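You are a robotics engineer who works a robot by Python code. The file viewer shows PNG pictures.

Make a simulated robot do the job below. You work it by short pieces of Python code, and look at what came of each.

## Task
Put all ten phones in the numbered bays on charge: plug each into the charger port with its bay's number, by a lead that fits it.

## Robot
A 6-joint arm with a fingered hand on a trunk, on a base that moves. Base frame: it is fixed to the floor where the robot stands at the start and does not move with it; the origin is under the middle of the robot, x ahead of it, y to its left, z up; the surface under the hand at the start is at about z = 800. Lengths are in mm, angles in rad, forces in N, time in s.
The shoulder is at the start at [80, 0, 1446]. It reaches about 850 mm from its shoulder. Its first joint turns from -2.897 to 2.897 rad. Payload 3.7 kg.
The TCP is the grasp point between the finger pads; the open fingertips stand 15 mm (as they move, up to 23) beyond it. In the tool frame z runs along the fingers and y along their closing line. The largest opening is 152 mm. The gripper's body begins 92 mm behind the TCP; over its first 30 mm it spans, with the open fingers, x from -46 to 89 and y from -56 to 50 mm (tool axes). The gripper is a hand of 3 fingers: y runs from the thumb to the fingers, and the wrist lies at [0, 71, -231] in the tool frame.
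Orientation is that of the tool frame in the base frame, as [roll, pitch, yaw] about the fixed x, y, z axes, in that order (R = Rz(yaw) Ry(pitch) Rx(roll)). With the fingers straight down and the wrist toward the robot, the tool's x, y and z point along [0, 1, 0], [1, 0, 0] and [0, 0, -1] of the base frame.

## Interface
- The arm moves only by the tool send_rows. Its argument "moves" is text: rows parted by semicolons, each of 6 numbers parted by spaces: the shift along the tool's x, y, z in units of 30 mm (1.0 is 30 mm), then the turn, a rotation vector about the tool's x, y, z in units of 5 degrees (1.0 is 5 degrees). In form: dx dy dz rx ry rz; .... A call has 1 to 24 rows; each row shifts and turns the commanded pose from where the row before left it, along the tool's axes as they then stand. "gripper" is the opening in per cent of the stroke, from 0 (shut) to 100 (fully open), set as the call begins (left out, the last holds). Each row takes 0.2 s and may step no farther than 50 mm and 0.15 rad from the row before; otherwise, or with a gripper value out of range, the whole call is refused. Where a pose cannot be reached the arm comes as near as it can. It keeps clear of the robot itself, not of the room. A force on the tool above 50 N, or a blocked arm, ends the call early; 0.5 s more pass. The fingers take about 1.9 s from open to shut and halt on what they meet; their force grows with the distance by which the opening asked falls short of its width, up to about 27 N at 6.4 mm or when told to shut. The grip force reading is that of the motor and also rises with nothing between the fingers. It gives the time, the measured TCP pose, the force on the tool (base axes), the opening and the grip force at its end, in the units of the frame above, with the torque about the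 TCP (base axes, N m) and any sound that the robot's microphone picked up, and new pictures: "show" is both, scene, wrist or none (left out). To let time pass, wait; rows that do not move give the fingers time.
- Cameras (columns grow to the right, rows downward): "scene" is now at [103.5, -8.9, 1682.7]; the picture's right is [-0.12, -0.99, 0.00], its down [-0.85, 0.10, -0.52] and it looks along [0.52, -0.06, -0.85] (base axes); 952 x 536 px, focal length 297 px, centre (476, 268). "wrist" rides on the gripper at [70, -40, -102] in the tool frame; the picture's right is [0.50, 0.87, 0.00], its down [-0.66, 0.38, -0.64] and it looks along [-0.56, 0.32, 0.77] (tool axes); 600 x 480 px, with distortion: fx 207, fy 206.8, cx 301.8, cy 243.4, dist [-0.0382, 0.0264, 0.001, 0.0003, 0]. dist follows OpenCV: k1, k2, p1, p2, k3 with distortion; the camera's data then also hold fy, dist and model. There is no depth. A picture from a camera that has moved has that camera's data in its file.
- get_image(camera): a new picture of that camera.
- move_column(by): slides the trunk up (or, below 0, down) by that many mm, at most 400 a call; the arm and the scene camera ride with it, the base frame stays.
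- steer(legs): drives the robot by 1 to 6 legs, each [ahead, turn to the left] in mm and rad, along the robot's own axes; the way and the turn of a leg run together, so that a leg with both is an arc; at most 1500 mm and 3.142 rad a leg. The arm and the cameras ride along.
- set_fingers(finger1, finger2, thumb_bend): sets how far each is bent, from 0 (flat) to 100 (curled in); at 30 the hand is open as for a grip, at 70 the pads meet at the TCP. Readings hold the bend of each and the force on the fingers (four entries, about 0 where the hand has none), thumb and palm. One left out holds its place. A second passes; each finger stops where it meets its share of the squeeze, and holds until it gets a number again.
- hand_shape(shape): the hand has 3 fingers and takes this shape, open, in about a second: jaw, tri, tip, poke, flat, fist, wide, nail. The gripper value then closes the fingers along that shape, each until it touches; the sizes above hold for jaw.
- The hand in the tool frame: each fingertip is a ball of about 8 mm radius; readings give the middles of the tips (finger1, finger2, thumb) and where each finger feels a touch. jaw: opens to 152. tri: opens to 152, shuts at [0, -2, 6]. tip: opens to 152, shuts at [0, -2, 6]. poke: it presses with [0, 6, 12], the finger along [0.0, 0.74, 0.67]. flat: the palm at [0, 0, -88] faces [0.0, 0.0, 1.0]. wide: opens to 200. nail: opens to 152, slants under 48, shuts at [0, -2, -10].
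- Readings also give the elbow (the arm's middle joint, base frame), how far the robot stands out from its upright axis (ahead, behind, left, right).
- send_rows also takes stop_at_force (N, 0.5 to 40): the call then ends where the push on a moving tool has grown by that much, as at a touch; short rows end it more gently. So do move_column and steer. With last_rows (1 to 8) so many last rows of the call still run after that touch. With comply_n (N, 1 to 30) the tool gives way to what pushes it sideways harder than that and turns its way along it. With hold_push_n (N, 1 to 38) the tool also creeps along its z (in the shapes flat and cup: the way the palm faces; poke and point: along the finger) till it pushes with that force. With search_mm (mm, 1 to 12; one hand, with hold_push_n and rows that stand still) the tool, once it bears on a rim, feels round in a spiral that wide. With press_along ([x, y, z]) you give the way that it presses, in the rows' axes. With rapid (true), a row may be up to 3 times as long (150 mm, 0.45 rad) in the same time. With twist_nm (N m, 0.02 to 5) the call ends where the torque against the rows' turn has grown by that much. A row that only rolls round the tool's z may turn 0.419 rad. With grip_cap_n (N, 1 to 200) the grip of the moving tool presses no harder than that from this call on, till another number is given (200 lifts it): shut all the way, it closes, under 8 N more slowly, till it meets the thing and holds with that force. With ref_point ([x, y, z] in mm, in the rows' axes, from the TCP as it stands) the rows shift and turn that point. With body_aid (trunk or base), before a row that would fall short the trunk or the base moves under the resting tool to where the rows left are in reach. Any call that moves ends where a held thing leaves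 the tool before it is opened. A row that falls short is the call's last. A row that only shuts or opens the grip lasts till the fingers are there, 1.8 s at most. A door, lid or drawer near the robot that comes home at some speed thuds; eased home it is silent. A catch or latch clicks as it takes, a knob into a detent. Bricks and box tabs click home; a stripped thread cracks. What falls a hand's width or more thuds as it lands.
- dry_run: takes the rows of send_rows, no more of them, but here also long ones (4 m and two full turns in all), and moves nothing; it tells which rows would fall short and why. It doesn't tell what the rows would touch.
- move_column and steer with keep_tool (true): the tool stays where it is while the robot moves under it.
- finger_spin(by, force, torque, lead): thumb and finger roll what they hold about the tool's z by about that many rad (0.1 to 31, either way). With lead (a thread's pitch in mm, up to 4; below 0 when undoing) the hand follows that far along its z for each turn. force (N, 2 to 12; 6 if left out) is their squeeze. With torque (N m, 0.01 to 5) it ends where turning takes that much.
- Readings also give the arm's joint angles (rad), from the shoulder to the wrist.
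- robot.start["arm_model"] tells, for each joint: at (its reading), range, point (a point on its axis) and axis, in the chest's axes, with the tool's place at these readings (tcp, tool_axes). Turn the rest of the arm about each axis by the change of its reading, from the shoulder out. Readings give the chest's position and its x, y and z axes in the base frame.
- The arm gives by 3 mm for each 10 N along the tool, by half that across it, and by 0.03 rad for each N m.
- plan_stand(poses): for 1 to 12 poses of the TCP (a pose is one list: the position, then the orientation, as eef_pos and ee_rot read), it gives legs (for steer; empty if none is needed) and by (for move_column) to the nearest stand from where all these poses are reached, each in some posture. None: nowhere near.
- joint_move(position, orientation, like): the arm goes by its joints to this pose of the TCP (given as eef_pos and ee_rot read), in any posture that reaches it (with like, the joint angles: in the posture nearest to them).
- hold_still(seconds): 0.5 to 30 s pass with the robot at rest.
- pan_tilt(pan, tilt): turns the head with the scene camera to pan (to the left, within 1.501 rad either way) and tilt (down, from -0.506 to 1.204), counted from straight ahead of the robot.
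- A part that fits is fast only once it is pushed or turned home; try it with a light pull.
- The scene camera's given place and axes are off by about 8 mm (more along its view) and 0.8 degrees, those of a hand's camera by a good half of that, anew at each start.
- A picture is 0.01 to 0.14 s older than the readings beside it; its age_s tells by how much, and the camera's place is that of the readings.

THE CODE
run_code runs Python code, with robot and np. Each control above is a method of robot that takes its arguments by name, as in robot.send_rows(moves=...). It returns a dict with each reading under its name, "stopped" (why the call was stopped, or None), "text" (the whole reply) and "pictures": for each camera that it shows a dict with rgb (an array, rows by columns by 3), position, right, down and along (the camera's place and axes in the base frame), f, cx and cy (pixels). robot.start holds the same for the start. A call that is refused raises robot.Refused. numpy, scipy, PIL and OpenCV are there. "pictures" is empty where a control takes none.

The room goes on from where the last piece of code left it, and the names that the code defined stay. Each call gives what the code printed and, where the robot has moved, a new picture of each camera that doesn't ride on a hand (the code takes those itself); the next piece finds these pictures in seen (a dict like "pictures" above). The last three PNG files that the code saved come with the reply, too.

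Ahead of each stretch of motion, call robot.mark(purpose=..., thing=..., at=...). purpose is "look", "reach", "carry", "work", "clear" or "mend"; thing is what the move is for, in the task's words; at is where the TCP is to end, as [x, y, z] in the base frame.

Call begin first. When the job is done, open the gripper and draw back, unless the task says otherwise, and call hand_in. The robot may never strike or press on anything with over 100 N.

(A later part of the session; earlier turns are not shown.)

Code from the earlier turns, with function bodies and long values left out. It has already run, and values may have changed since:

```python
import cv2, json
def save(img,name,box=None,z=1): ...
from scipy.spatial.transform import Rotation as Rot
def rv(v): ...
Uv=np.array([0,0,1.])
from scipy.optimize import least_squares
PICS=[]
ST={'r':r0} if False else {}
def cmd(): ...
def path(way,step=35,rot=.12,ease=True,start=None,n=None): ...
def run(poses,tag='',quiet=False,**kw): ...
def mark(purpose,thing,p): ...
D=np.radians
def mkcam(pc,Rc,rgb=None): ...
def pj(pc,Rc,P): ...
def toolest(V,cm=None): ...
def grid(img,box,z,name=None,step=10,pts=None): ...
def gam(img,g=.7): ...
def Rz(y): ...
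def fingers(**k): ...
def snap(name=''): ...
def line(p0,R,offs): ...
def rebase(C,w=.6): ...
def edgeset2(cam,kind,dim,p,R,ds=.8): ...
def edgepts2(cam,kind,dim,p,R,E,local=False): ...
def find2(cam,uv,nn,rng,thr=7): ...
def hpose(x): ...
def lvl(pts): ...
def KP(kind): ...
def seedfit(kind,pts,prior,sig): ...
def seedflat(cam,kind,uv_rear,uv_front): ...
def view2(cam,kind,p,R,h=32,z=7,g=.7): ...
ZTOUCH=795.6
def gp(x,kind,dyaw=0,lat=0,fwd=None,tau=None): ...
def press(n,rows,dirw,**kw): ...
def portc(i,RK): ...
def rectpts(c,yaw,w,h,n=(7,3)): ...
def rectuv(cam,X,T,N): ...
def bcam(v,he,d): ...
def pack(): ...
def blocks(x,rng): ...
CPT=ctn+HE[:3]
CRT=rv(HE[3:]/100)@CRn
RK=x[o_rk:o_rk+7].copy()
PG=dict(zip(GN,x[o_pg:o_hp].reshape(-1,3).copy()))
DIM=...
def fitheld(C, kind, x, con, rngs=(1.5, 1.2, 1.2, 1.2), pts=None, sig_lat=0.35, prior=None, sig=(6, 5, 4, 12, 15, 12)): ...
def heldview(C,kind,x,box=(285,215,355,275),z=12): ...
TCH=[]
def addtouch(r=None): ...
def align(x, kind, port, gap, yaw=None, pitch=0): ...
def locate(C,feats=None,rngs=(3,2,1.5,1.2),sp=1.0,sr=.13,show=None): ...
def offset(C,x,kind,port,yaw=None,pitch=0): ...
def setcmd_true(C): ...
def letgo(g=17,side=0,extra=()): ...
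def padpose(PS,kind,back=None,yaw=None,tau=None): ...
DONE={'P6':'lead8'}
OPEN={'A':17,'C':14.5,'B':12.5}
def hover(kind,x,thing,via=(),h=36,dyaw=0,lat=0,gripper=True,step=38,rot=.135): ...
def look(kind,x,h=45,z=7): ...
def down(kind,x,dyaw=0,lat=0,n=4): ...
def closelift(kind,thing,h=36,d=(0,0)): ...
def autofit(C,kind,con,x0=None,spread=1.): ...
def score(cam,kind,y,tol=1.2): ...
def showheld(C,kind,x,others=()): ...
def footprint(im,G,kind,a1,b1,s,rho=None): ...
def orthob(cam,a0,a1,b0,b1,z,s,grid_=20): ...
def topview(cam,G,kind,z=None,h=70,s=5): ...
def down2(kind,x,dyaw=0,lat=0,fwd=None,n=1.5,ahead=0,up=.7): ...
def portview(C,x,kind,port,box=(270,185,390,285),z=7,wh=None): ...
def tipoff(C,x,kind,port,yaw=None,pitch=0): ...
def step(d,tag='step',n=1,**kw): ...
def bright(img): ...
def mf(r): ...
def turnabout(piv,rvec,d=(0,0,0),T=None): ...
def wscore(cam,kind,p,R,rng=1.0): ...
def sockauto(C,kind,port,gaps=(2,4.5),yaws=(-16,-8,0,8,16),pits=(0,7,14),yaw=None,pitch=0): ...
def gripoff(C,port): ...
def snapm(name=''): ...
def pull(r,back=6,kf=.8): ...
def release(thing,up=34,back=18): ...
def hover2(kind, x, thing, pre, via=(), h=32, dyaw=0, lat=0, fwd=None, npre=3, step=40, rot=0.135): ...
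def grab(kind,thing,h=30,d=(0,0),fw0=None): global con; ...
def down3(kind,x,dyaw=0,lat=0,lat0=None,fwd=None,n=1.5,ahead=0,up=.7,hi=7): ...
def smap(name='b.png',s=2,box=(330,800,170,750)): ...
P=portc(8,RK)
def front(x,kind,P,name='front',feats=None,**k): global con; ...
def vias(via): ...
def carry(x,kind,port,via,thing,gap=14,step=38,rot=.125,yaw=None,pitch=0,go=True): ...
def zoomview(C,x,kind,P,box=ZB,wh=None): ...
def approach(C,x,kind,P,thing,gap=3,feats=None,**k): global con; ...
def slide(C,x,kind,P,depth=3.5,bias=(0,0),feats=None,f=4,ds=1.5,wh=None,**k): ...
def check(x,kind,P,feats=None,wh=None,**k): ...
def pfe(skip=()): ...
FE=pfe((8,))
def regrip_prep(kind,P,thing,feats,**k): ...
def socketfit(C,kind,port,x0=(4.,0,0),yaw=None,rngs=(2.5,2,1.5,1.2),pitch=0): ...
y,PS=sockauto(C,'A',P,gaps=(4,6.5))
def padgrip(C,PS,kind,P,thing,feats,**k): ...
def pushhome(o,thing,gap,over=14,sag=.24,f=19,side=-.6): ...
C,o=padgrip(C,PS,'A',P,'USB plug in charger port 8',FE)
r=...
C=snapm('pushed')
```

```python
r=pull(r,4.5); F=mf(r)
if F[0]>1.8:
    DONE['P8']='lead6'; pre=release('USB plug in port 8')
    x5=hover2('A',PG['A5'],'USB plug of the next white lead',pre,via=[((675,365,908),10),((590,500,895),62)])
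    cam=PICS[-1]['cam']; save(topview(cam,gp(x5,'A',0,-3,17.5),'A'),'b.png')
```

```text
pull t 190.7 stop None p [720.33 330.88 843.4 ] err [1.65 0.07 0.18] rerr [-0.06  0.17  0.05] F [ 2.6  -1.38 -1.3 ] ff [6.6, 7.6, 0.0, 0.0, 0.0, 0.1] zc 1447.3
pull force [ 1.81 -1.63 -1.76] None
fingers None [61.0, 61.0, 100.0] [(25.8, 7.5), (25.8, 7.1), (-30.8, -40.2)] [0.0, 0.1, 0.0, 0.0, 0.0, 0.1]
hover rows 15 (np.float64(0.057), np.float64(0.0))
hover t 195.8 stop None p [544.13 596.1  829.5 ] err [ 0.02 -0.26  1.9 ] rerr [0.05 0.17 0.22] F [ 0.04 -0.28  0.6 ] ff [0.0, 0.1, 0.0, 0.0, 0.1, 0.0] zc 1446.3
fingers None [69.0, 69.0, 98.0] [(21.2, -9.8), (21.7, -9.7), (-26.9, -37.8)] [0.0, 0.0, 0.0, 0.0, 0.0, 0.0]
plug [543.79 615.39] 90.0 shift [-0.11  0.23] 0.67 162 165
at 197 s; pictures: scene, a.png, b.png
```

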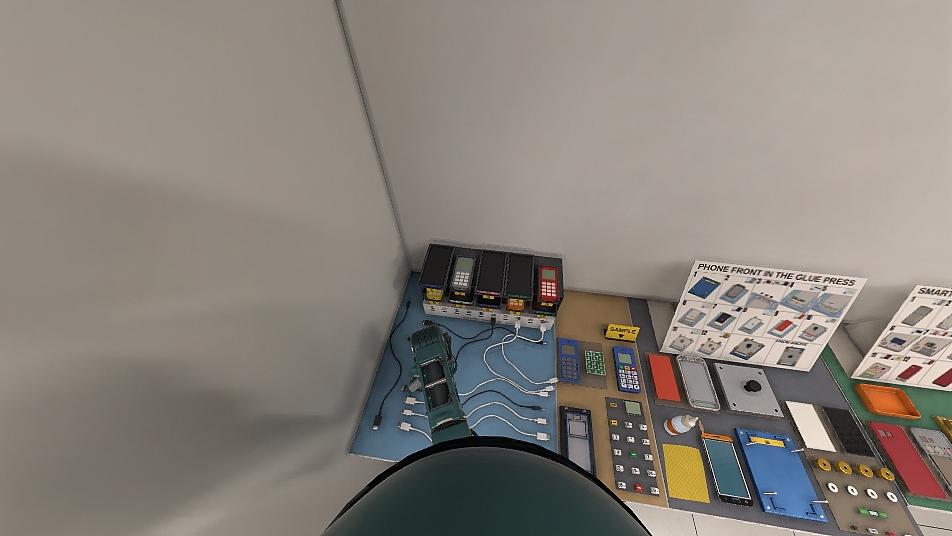

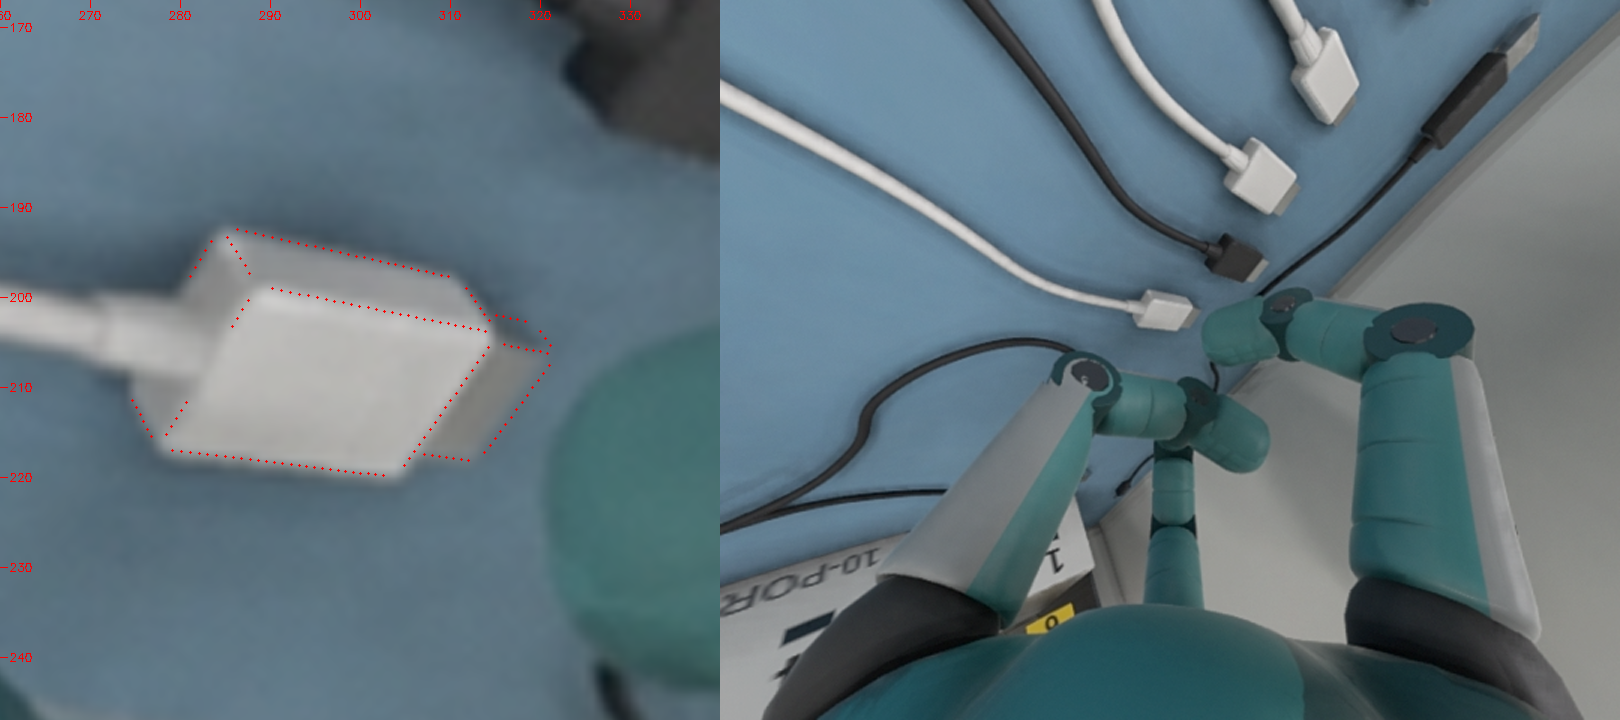

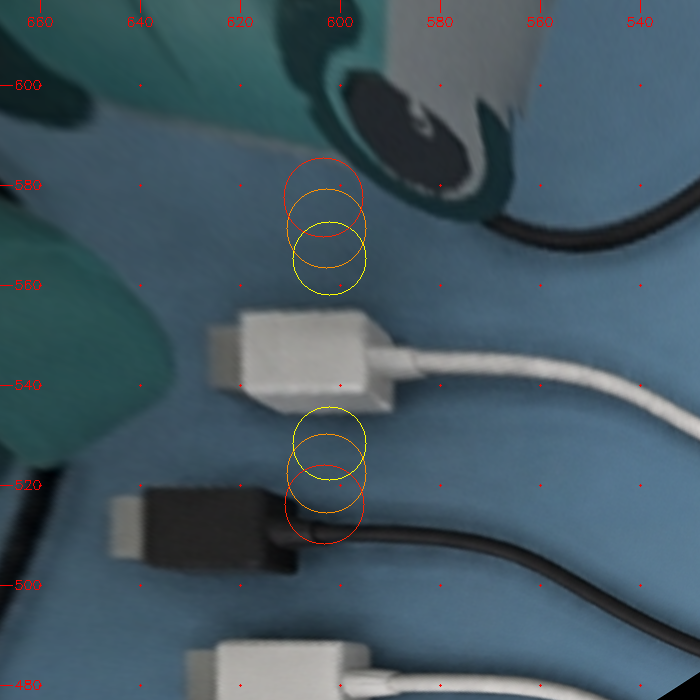

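```python
def down4(kind,x,dyaw=0,lat=0,lat0=None,fwd=None,ahead=0,up=.9,hi=7,zt=797.3):
    G=gp(x,kind,dyaw,lat,fwd); G0=gp(x,kind,dyaw,lat if lat0 is None else lat0,fwd); f=np.array([np.cos(x[2]),np.sin(x[2]),0]); dz=Uv*(zt-ZTOUCH); g,g0=G[0]+dz,G0[0]+dz+f*ahead; R=G[1]
    ps=path([(g0+[0,0,hi+4],R)],step=12,ease=False)+[(g0+[0,0,hi-1],R)]
    if lat0 is not None: ps+=[(g0+[0,0,3],R),((g0+g)/2+[0,0,2.6],R)]
    ps+=[(g+[0,0,2.2],R)]
    run(ps,'near',quiet=True)
    r=run(line(g,R,[(0,0,d) for d in (1.2,.2,-.8,-1.8,-2.8,-3.8,-3.8+up)]),'touch',stop_at_force=1.5,last_rows=1)
    C=snapm('down'); p,R=toolest(C); tl=lvl([q for q in (r.get('touch') or [])[:2] if q is not None])
    ok=abs(p[2]-zt-.3)<1.8 and sum(r['finger forces'][:2])<1.5; print('z',round(p[2],1),'ok',ok,tl)
    save(cv2.resize(gam(C['rgb'],.8)[140:330,200:440],None,fx=4,fy=4,interpolation=cv2.INTER_CUBIC),'b.png')
    return ok
ok=down4('A',x5,0,-1.8,None,18.8)
if ok: x=grab('A','USB plug of a white lead',d=(2,3))
```

```text
{'a touch in row 6; it went on from row 7': ''}
touch t 200.5 stop None p [545.17 595.8  798.  ] err [-0.43 -0.78  3.6 ] rerr [-0.11  0.11 -0.02] F [-0.5   0.01 -0.4 ] ff [0.0, 0.0, 0.0, 0.0, 0.1, 0.0] zc 1446.3
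z 797.4 ok True []
fingers None [72.0, 71.0, 100.0] [(16.3, -11.2), (18.5, -10.1), (-29.0, -40.7)] [14.0, 14.5, 0.0, 0.0, 0.1, 0.1]
lift t 203.3 stop None p [548.29 600.34 826.4 ] err [0.7  0.75 2.  ] rerr [-0.11  0.06 -0.08] F [0.07 0.58 0.8 ] ff [12.7, 12.3, 0.0, 0.0, 0.0, 0.0] zc 1446.3
[array([-1.5, 12. , 15.1]), array([  2.7, -16.2,  13.2])] [array([ 2.8,  5.5, 10.5]), array([ 5.6, -8.7,  7.4])]
con [ 4.23 -1.85  8.97]
[(3.7, [17.0, -3.3, 10.4, -6.3, 5.8, 10.7]), (3.7, [17.0, -3.3, 10.3, -6.3, 5.7, 10.7]), (3.7, [17.0, -3.2, 10.3, -6.2, 5.5, 10.7])]
held [17.   -3.26 10.2  -6.29  5.41 10.7   1.  ] rms 0.39 n 12 sd [1.07 2.02 2.53 8.95 6.74 6.11] contact in plug [-12.9  -0.   -0. ]
at 204 s; pictures: scene, b.png, a.png
```

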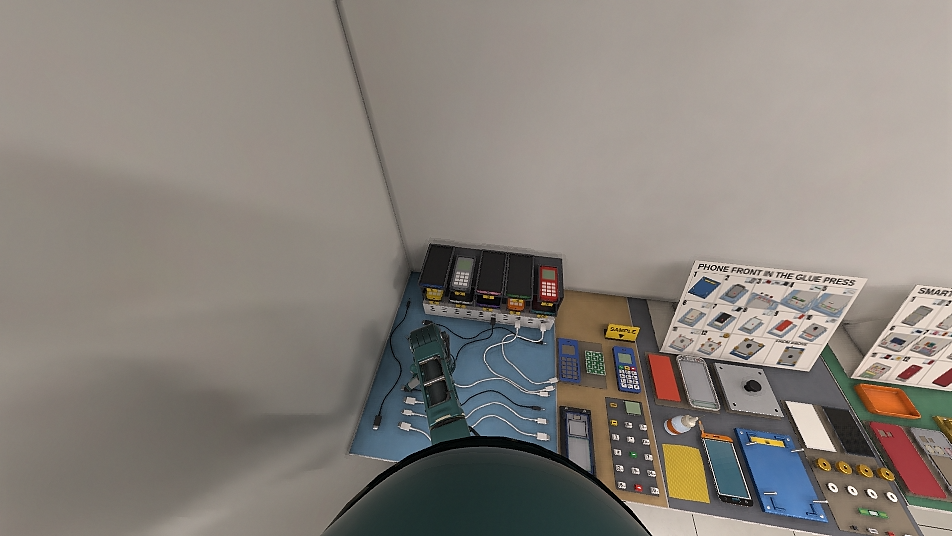

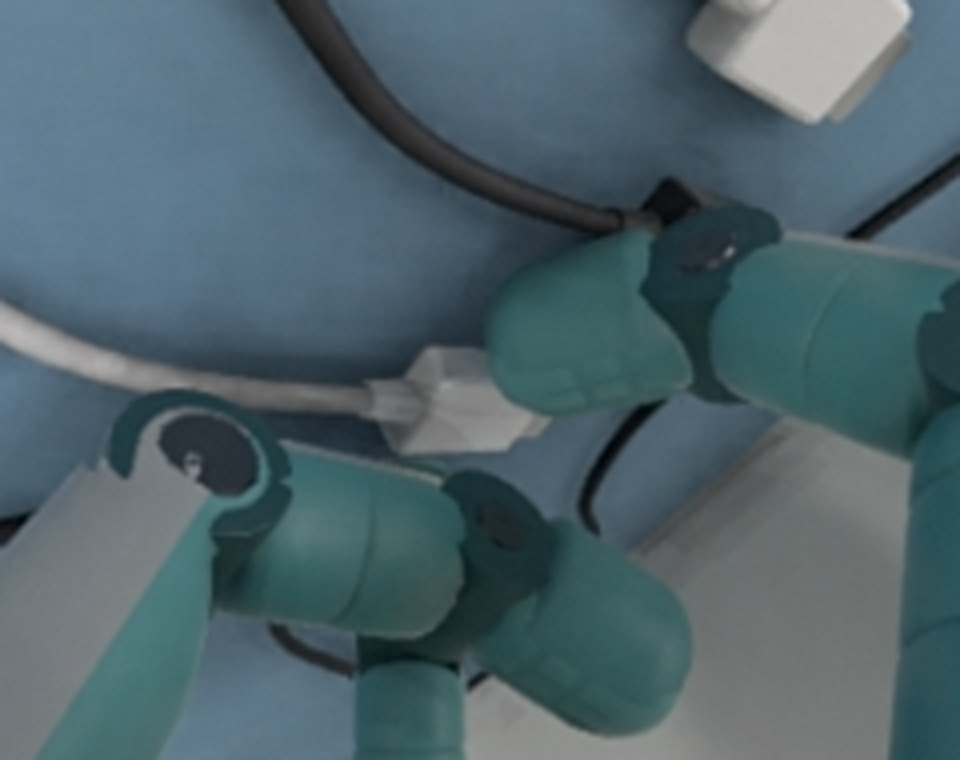

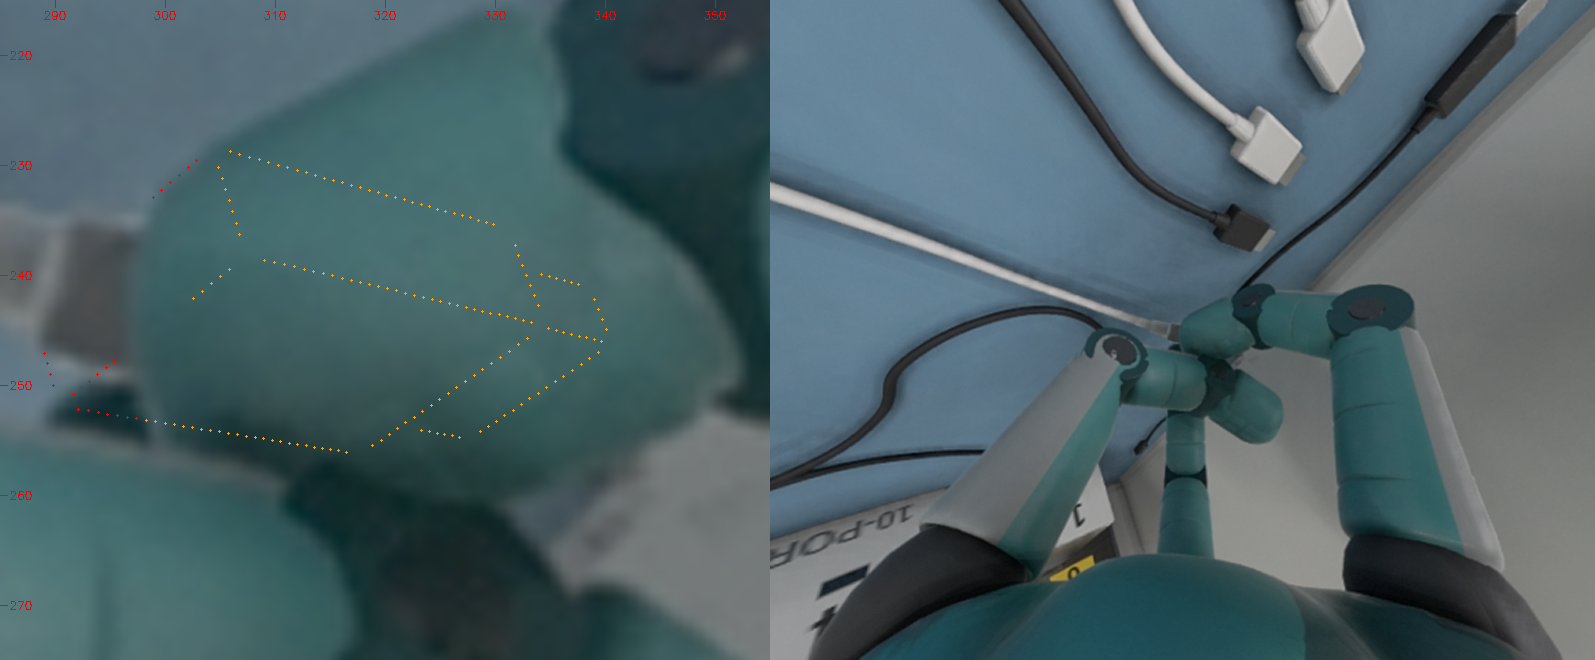

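```python
bx=(270,200,380,290)
save(np.hstack([grid(gam(PICS[-2]['rgb'],.6),bx,7),grid(gam(PICS[-1]['rgb'],.6),bx,7)]),'a.png')
for c in PICS[-3:]: print(c['name'],c['r']['fingertips'],c['r'].get('touch'),c['r']['finger forces'],c['r']['bend'])
```

```text
down [[18.4, 10.5, -9.8], [-18.6, 11.1, -9.7], [-0.2, 29.0, -40.7]] None [0.0, 0.0, 0.0, 0.0, 0.1, 0.0] [69.0, 69.0, 100.0]
closed [[14.3, 7.8, -11.2], [-16.2, 8.9, -10.1], [-0.2, 29.0, -40.7]] [[8.1, 10.3, -4.4], [-9.0, 9.9, -3.2], None] [14.0, 14.5, 0.0, 0.0, 0.1, 0.1] [72.0, 71.0, 100.0]
lift [[12.0, 6.2, -13.8], [-16.2, 8.9, -10.1], [-0.3, 30.2, -39.5]] [[5.5, 7.7, -7.7], [-8.7, 8.6, -3.6], None] [12.7, 12.3, 0.0, 0.0, 0.0, 0.0] [74.0, 71.0, 100.0]
at 204 s; pictures: a.png
```

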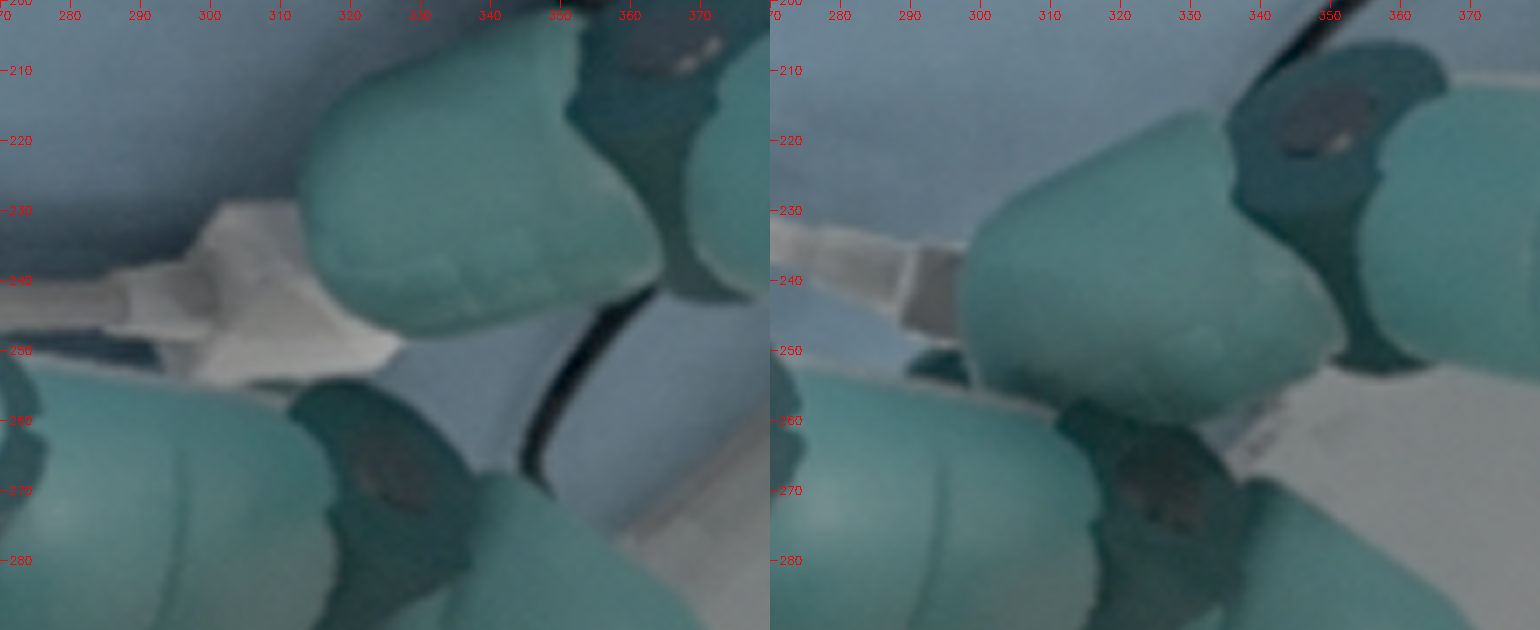

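```python
p,R=cmd(); tgt=np.array([553,598,798.8]); mark('mend','USB plug of a white lead',tgt)
r=run(path([(tgt+[0,0,6],R),(tgt,R)],step=11),'lay',stop_at_force=3)
r=letgo(17); fingers(thumb_bend=100)
C=snap('hover'); rebase(C,.5); cam=mkcam(cmd()[0]+cmd()[1]@CPT,cmd()[1]@CRT,C['rgb']); C['cam']=cam
save(np.hstack([grid(gam(C['rgb'],.7),(250,160,370,260),7),topview(cam,(cmd()[0]+[0,12,0],cmd()[1]),'A')]),'a.png')
```

```text
lay t 205.4 stop stopped in row 4: the force on the tool changed by as much as was asked; the commanded pose now lies on the row's line, as far along as the tool got p [550.79 598.66 805.3 ] err [0. 0. 0.] rerr [0. 0. 0.] F [0.5  1.13 0.8 ] ff [13.1, 12.1, 0.1, 0.0, 0.1, 0.0] zc 1446.2
let go t 207.0 stop None p [552.31 585.1  832.9 ] err [ 1.58 -1.56 -1.4 ] rerr [-0.  0. -0.] F [ 0.11 -0.84  0.  ] ff [0.0, 0.0, 0.0, 0.0, 0.1, 0.0] zc 1446.3
fingers None [69.0, 69.0, 98.0] [(21.8, -10.4), (21.6, -9.8), (-26.5, -36.8)] [0.0, 0.1, 0.1, 0.1, 0.1, 0.1]
at 208 s; pictures: scene, a.png
```

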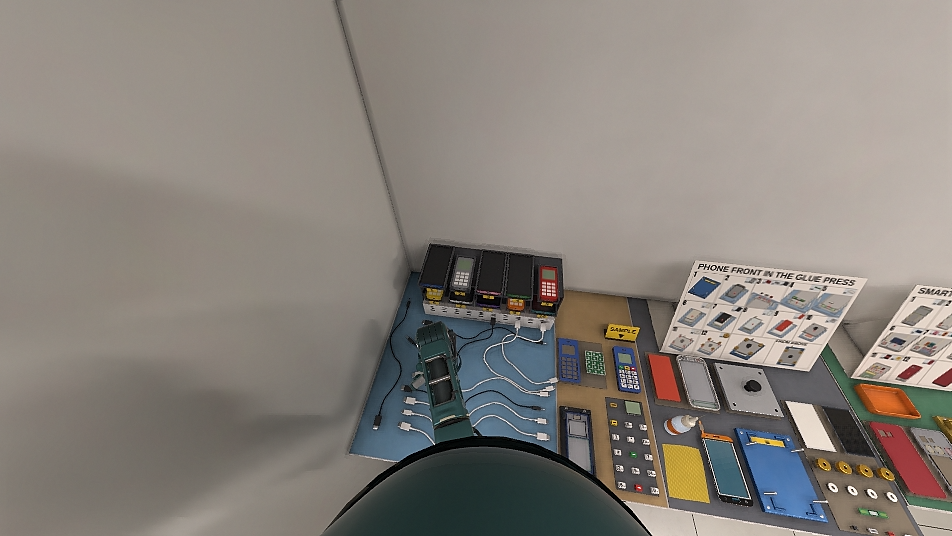

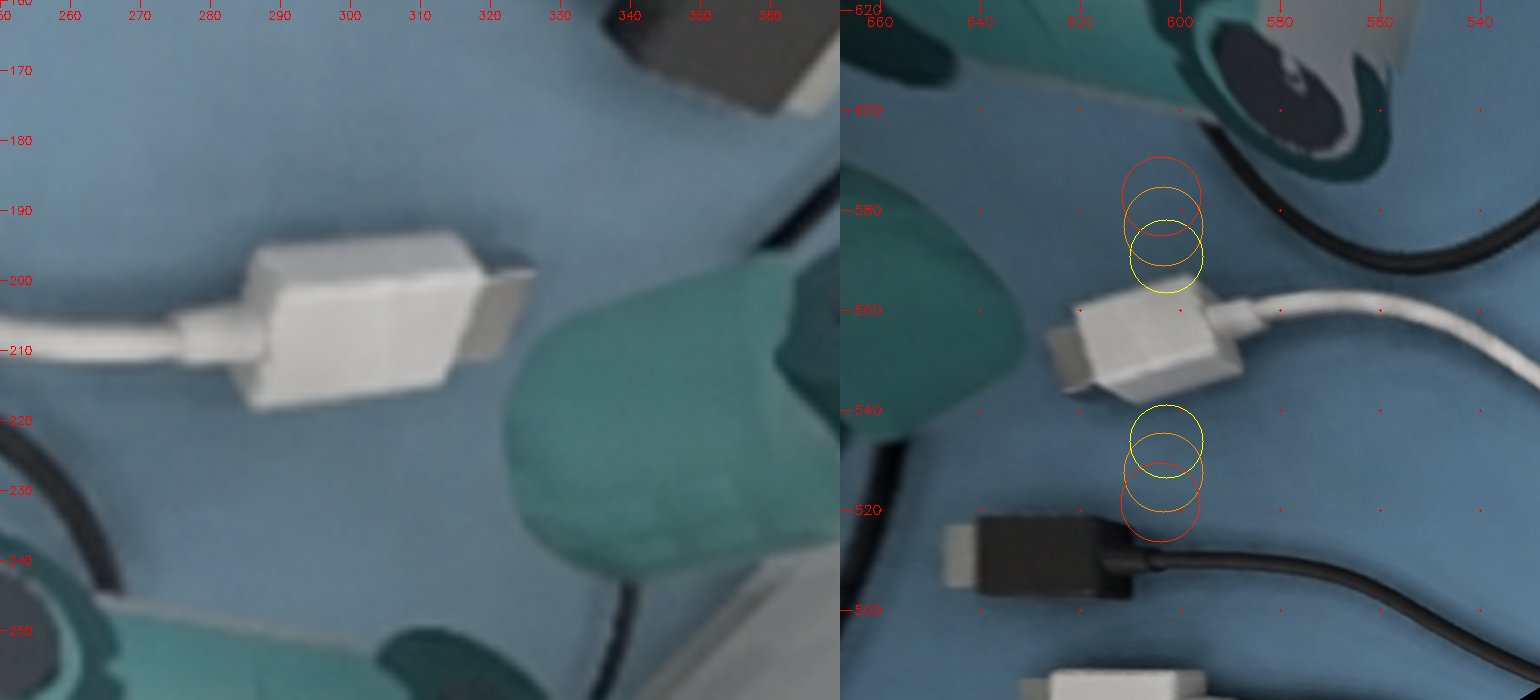

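```python
x5=look('A',seedflat(cam,'A',(287.5,209.5),(316.5,206.5))); print(x5)
ok=down4('A',x5,0,0,None,17.5,up=.15)
if ok: x=grab('A','USB plug of a white lead',d=(2,-3),fw0=16.5)
```

```text
plug [550.44 614.06] 106.5 shift [ 0.96 -0.01] 0.77 167 167
[550.44 614.06   1.86]
{'a touch in row 5; it went on from row 7': ''}
touch t 211.6 stop None p [556.11 597.21 798.  ] err [ 0.7  -0.08  4.35] rerr [ 0.14 -0.08 -0.04] F [-0.12  0.34  0.7 ] ff [0.0, 0.6, 0.0, 0.1, 0.1, 0.0] zc 1446.3
z 797.4 ok True [array([  2.3, -17.3,   3.5])]
fingers None [72.0, 70.0, 100.0] [(16.0, -10.9), (18.6, -7.6), (-28.8, -41.2)] [13.5, 17.1, 0.0, 0.0, 0.0, 0.0]
lift t 214.1 stop None p [557.42 594.81 825.7 ] err [0.01 0.52 2.05] rerr [ 0.13 -0.02 -0.04] F [-0.9  -0.19  0.3 ] ff [12.2, 12.2, 0.0, 0.0, 0.0, 0.1] zc 1446.3
[array([ 1.4, 13.9, 13.4]), array([  4.1, -16.2,  11.1])] [array([5.4, 6. , 8.1]), array([ 8.1, -8.9,  6.3])]
con [ 6.76 -1.3   7.19]
[(14.8, [16.0, -0.1, 8.0, 7.4, 1.9, 6.8]), (14.4, [16.2, -0.5, 7.9, 4.8, 0.8, 6.7]), (14.4, [16.2, -0.5, 7.9, 4.7, 0.8, 7.0])]
held [16.2   0.08  7.9   8.34  2.07  6.51  1.01] rms 0.58 n 57 sd [0.5  0.34 0.33 0.97 0.78 1.11] contact in plug [-9.6 -0.  -0.4]
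at 214 s; pictures: scene, b.png, a.png
```

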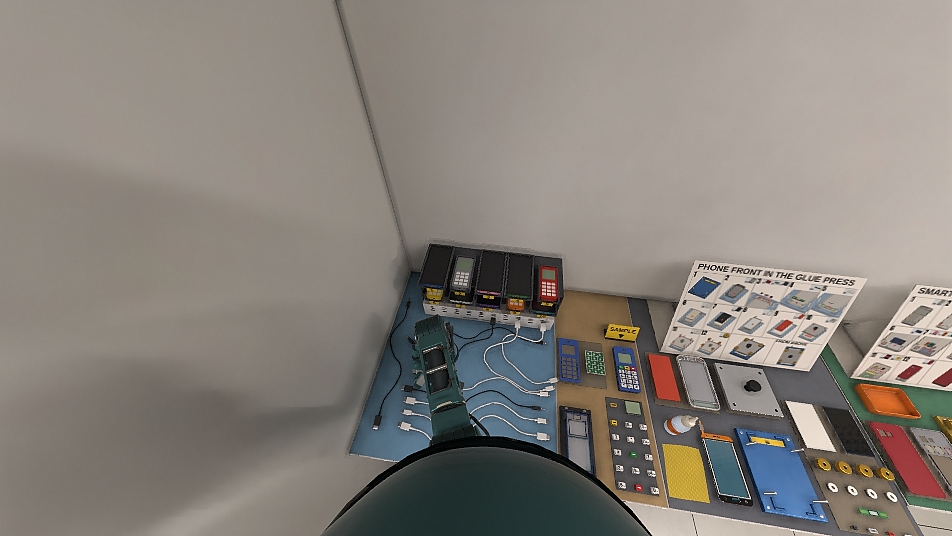

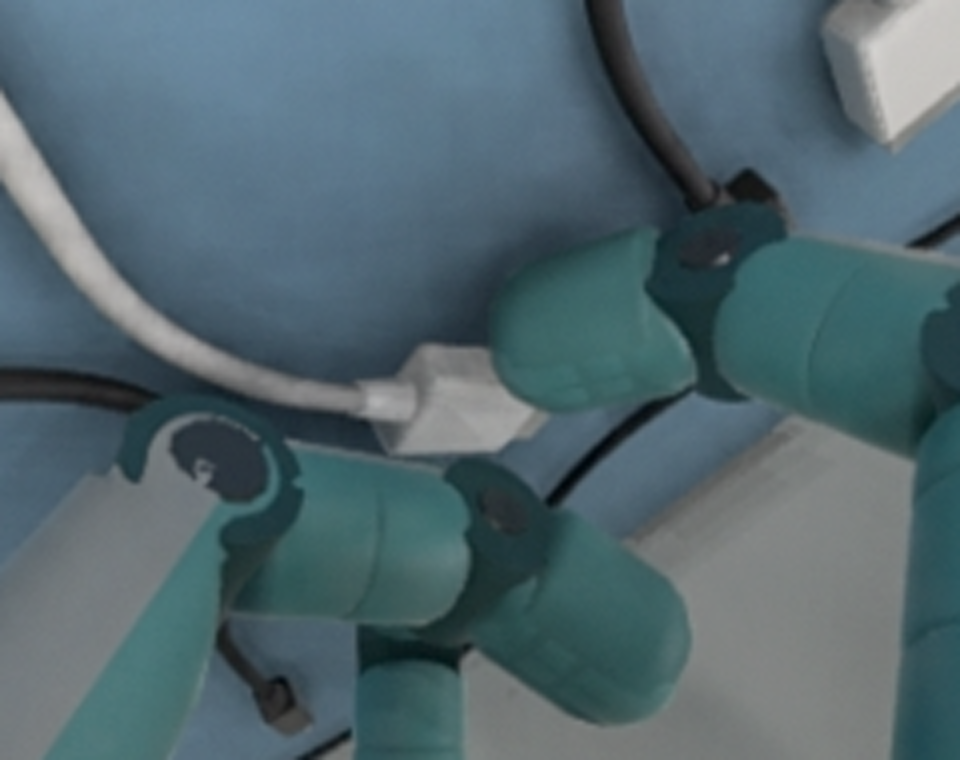

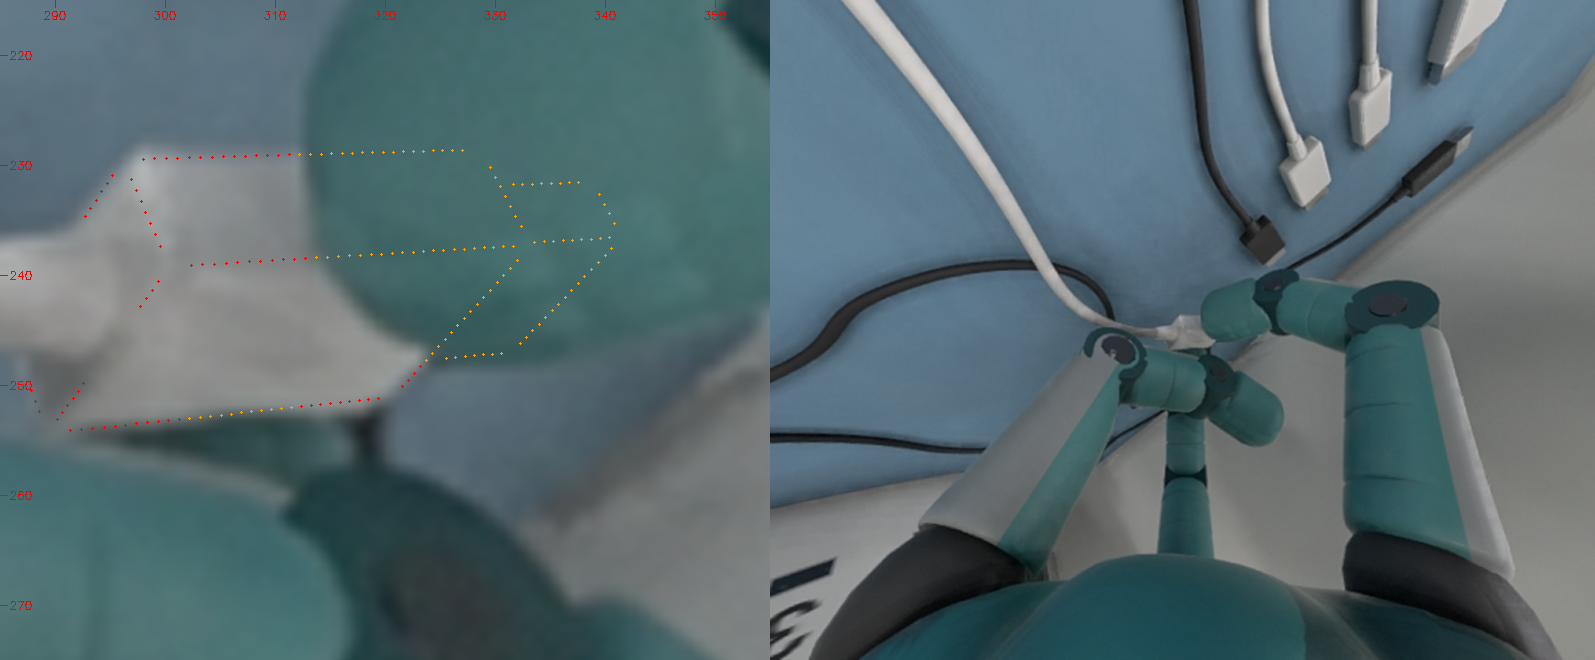

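```python
def fingerplane(C,off=0,s=9):
    rr=np.arange(0,80,1/s); zz=np.arange(-65,12,1/s); Z,Rr=np.meshgrid(zz,rr,indexing='ij'); e=np.array([.866,.5,0]); n=np.array([.5,-.866,0])
    Pn=Rr.reshape(-1,1)*e+Z.reshape(-1,1)*np.array([0,0,1.])+n*off; uv=pj(CPT,CRT,Pn).astype(np.float32)
    im=cv2.remap(gam(C['rgb'],.7),uv[:,0].reshape(Z.shape),uv[:,1].reshape(Z.shape),cv2.INTER_CUBIC)
    for r_ in range(0,80,10):
        cv2.putText(im,str(r_),(r_*s,12),0,.45,(255,0,0),1)
        for z_ in range(-60,12,10): cv2.circle(im,(r_*s,(z_+65)*s),2,(255,0,0),-1)
    for z_ in range(-60,12,10): cv2.putText(im,str(z_),(4,(z_+65)*s),0,.45,(255,0,0),1)
    t=C['r']['fingertips'][0]; cv2.circle(im,(int(np.hypot(t[0],t[1])*s),int((t[2]+65)*s)),8*s,(255,255,0),1)
    return im
C=PICS[-1]; save(np.hstack([fingerplane(C,0),fingerplane(C,8)]),'a.png')
```

```text
at 214 s; pictures: a.png
```

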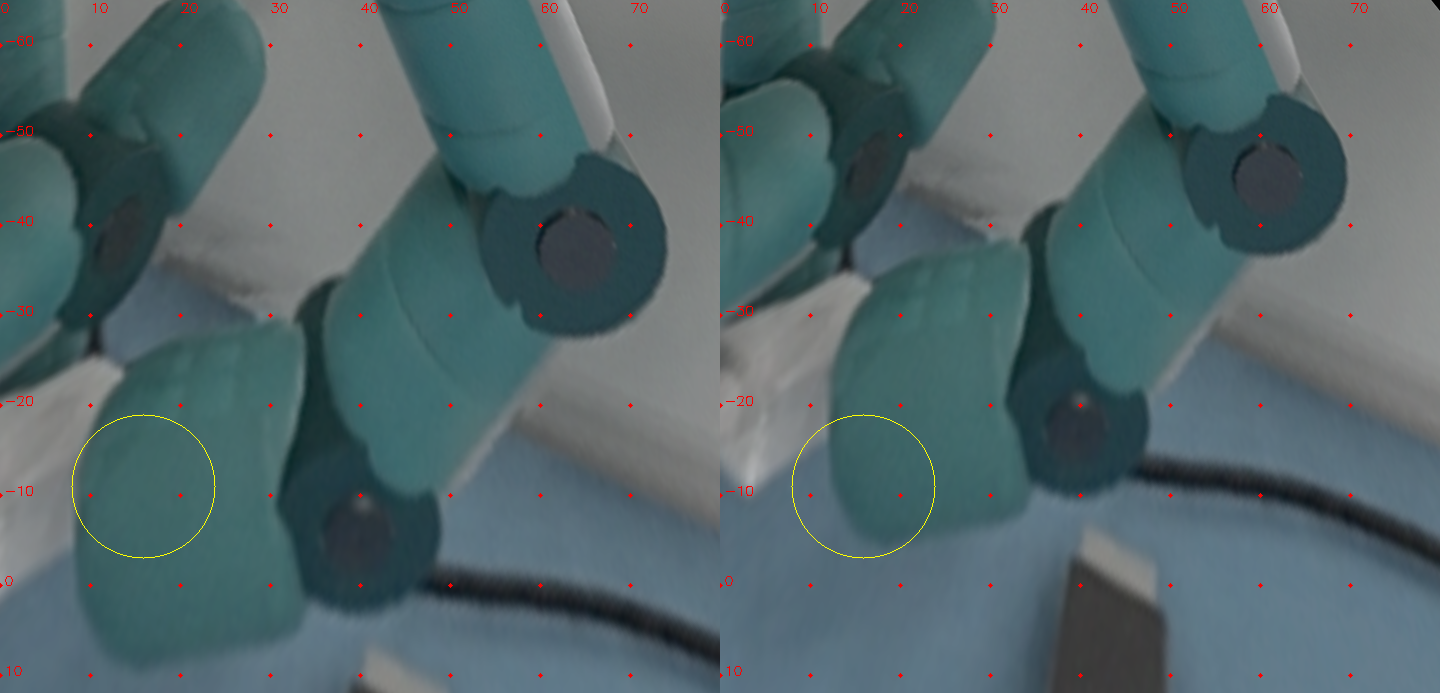

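```python
OPT={'roll':0,'yaw':0}
def align(x,kind,port,gap,yaw=None,pitch=0):
    R0=Rz(RK[4] if yaw is None else yaw)@rv([0,-pitch,0]); Rw=R0@Rz(D(OPT['yaw']))@rv([D(OPT['roll']),0,0]); p,R=hpose(x); Rt=Rw@R.T; tip=p+R[:,0]*DIM[kind][3]
    return np.array(port)-R0[:,0]*gap-Rt@tip,Rt
def caps(r):
    # the two distal links as capsules (tool frame): tip centre and knuckle
    out=[]
    for t,sg in zip(r['fingertips'][:2],(1,-1)):
        rho=np.hypot(t[0],t[1]); k=rho+23.4; out.append((np.array(t,float),np.array([sg*.866*k,.5*k,-16.6])))
    return out
def clear(x,kind,port,gap,nb=(1,-1),sp=39,**k):
    p,R=align(x,kind,port,gap,**k); Rw=Rz(RK[4]); res=[]
    for (t,kn),sg in zip(caps(ST['r']),(1,-1)):
        Q=np.array([Rw.T@(p+R@(t+(kn-t)*s)-port) for s in np.linspace(0,1,21)])
        c=np.array([-12,sg*sp,0]); hs=np.array([11,6.85,2.5]); d=np.linalg.norm(np.maximum(abs(Q-c)-hs,0),axis=1)-9
        res.append((round(d.min(),1),round(-Q[:,0].max()-8,1)))
    print('clearance (neighbour, face) left,right',res); return res
P=portc(7,RK); FE=pfe((7,))
for rl in (0,3,4): OPT['roll']=rl; clear(x,'A',P,-3.5)
OPT['roll']=3
via=[((562,604,890),96,34),((590,565,948),70,42),((635,470,958),30,45),((672,388,918),2,37),((688,372,858),-5,31)]
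r=carry(x,'A',P,via,'USB plug to charger port 7')
x,C=front(x,'A',P,feats=FE); clear(x,'A',P,-3.5); S=smap()
```

```text
clearance (neighbour, face) left,right [(np.float64(-1.5), np.float64(-0.9)), (np.float64(4.9), np.float64(8.2))]
clearance (neighbour, face) left,right [(np.float64(0.1), np.float64(-0.9)), (np.float64(3.5), np.float64(8.2))]
clearance (neighbour, face) left,right [(np.float64(0.6), np.float64(-0.9)), (np.float64(3.0), np.float64(8.2))]
rows 20 (np.float64(0.1), np.float64(0.0)) [708.47 371.51 828.62]
carry t 219.2 stop None p [710.59 373.54 829.7 ] err [2.12 2.03 1.08] rerr [-0.18 -0.37  0.11] F [ 0.79  0.53 -0.2 ] ff [11.9, 11.8, 0.0, 0.0, 0.0, 0.0] zc 1446.3
held [16.12 -1.14  8.86  0.89  5.05 10.9   1.03] rms 0.59 n 60 sd [0.51 0.32 0.3  0.76 0.63 0.76] contact in plug [-9.4 -0.1 -0.8]
locate [ 0.97  0.2   1.6   0.01 -0.   -0.01] sd [0.63 0.14 0.39] rms 0.33 [('P4', 8), ('P5', 24)]
tip-port (fwd,left,up) [-12.26  -0.73   4.43] angle (roll,-pitch,yaw) [ 6.81 -4.13 -6.91]
clearance (neighbour, face) left,right [(np.float64(-2.7), np.float64(2.7)), (np.float64(4.9), np.float64(2.7))]
at 219 s; pictures: scene, a.png, b.png
```

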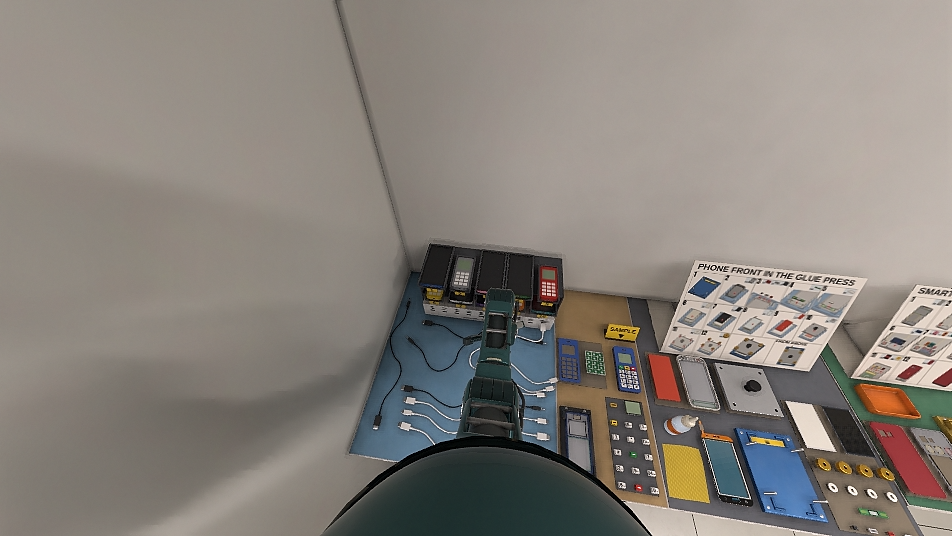

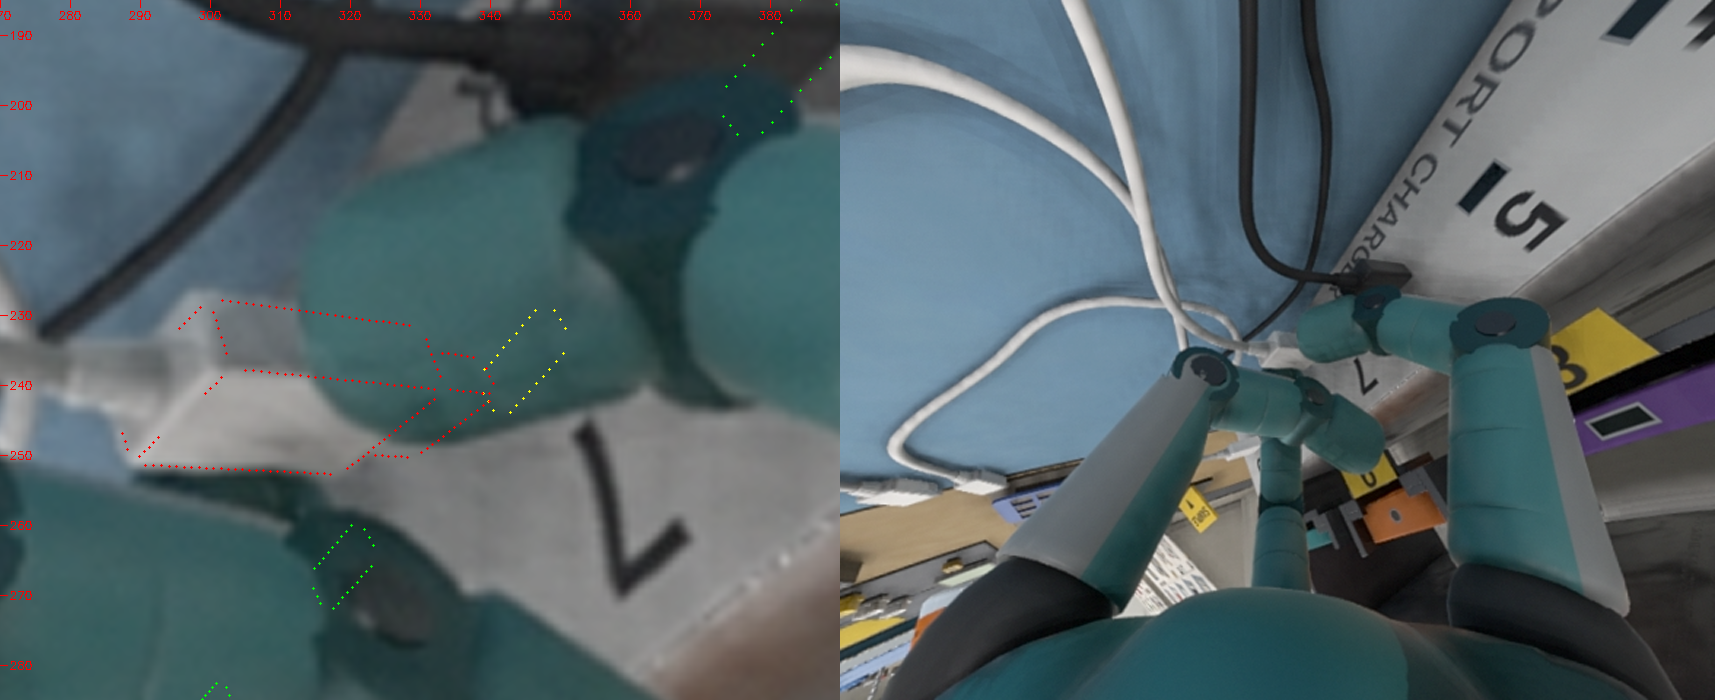

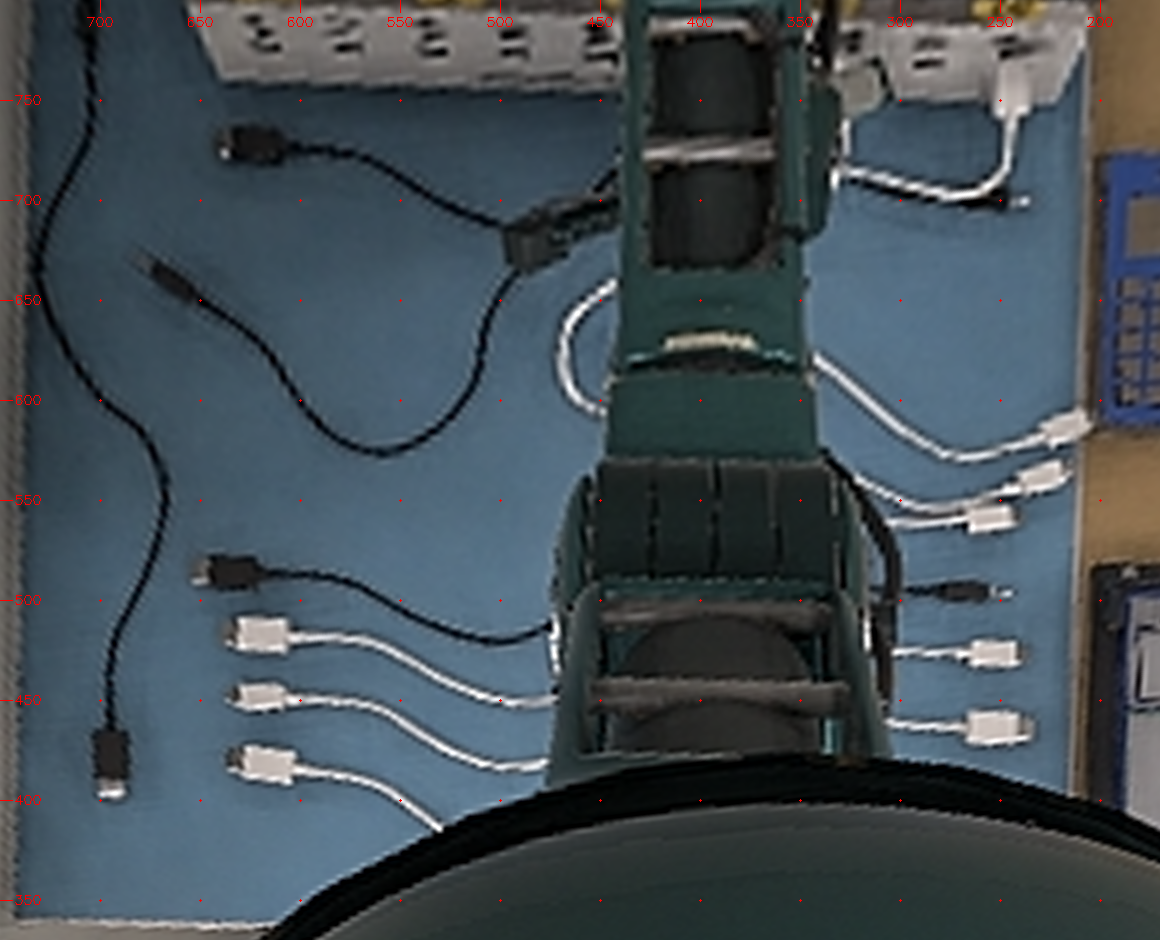

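```python
TCH.clear(); con=addtouch(); print(con,lvl(ST['r']['touch']),lvl(ST['r']['fingertips'][:2]))
x=autofit(C,'A',con,x0=x,spread=.7); showheld(C,'A',x); offset(C,x,'A',P)
```

```text
[ 6.96 -1.15  7.25] [array([5.2, 6.8, 7.8]), array([ 8.7, -9.1,  6.7])] [array([ 1.4, 13.9, 13.4]), array([  4.1, -16.2,  11.1])]
[(23.0, [15.7, -0.6, 9.1, 3.9, 7.1, 9.8]), (22.0, [15.7, -0.7, 9.1, 2.9, 6.7, 10.0]), (21.2, [15.8, -0.9, 9.1, 1.8, 6.3, 10.0])]
held [15.77 -0.88  9.06  1.82  6.37 10.02  1.04] rms 0.61 n 65 sd [0.5  0.32 0.3  0.8  0.63 0.83] contact in plug [-9.  -0.1 -0.8]
tip-port (fwd,left,up) [-12.57  -0.26   4.82] angle (roll,-pitch,yaw) [ 5.91 -5.28 -5.86]
at 219 s; pictures: a.png
```

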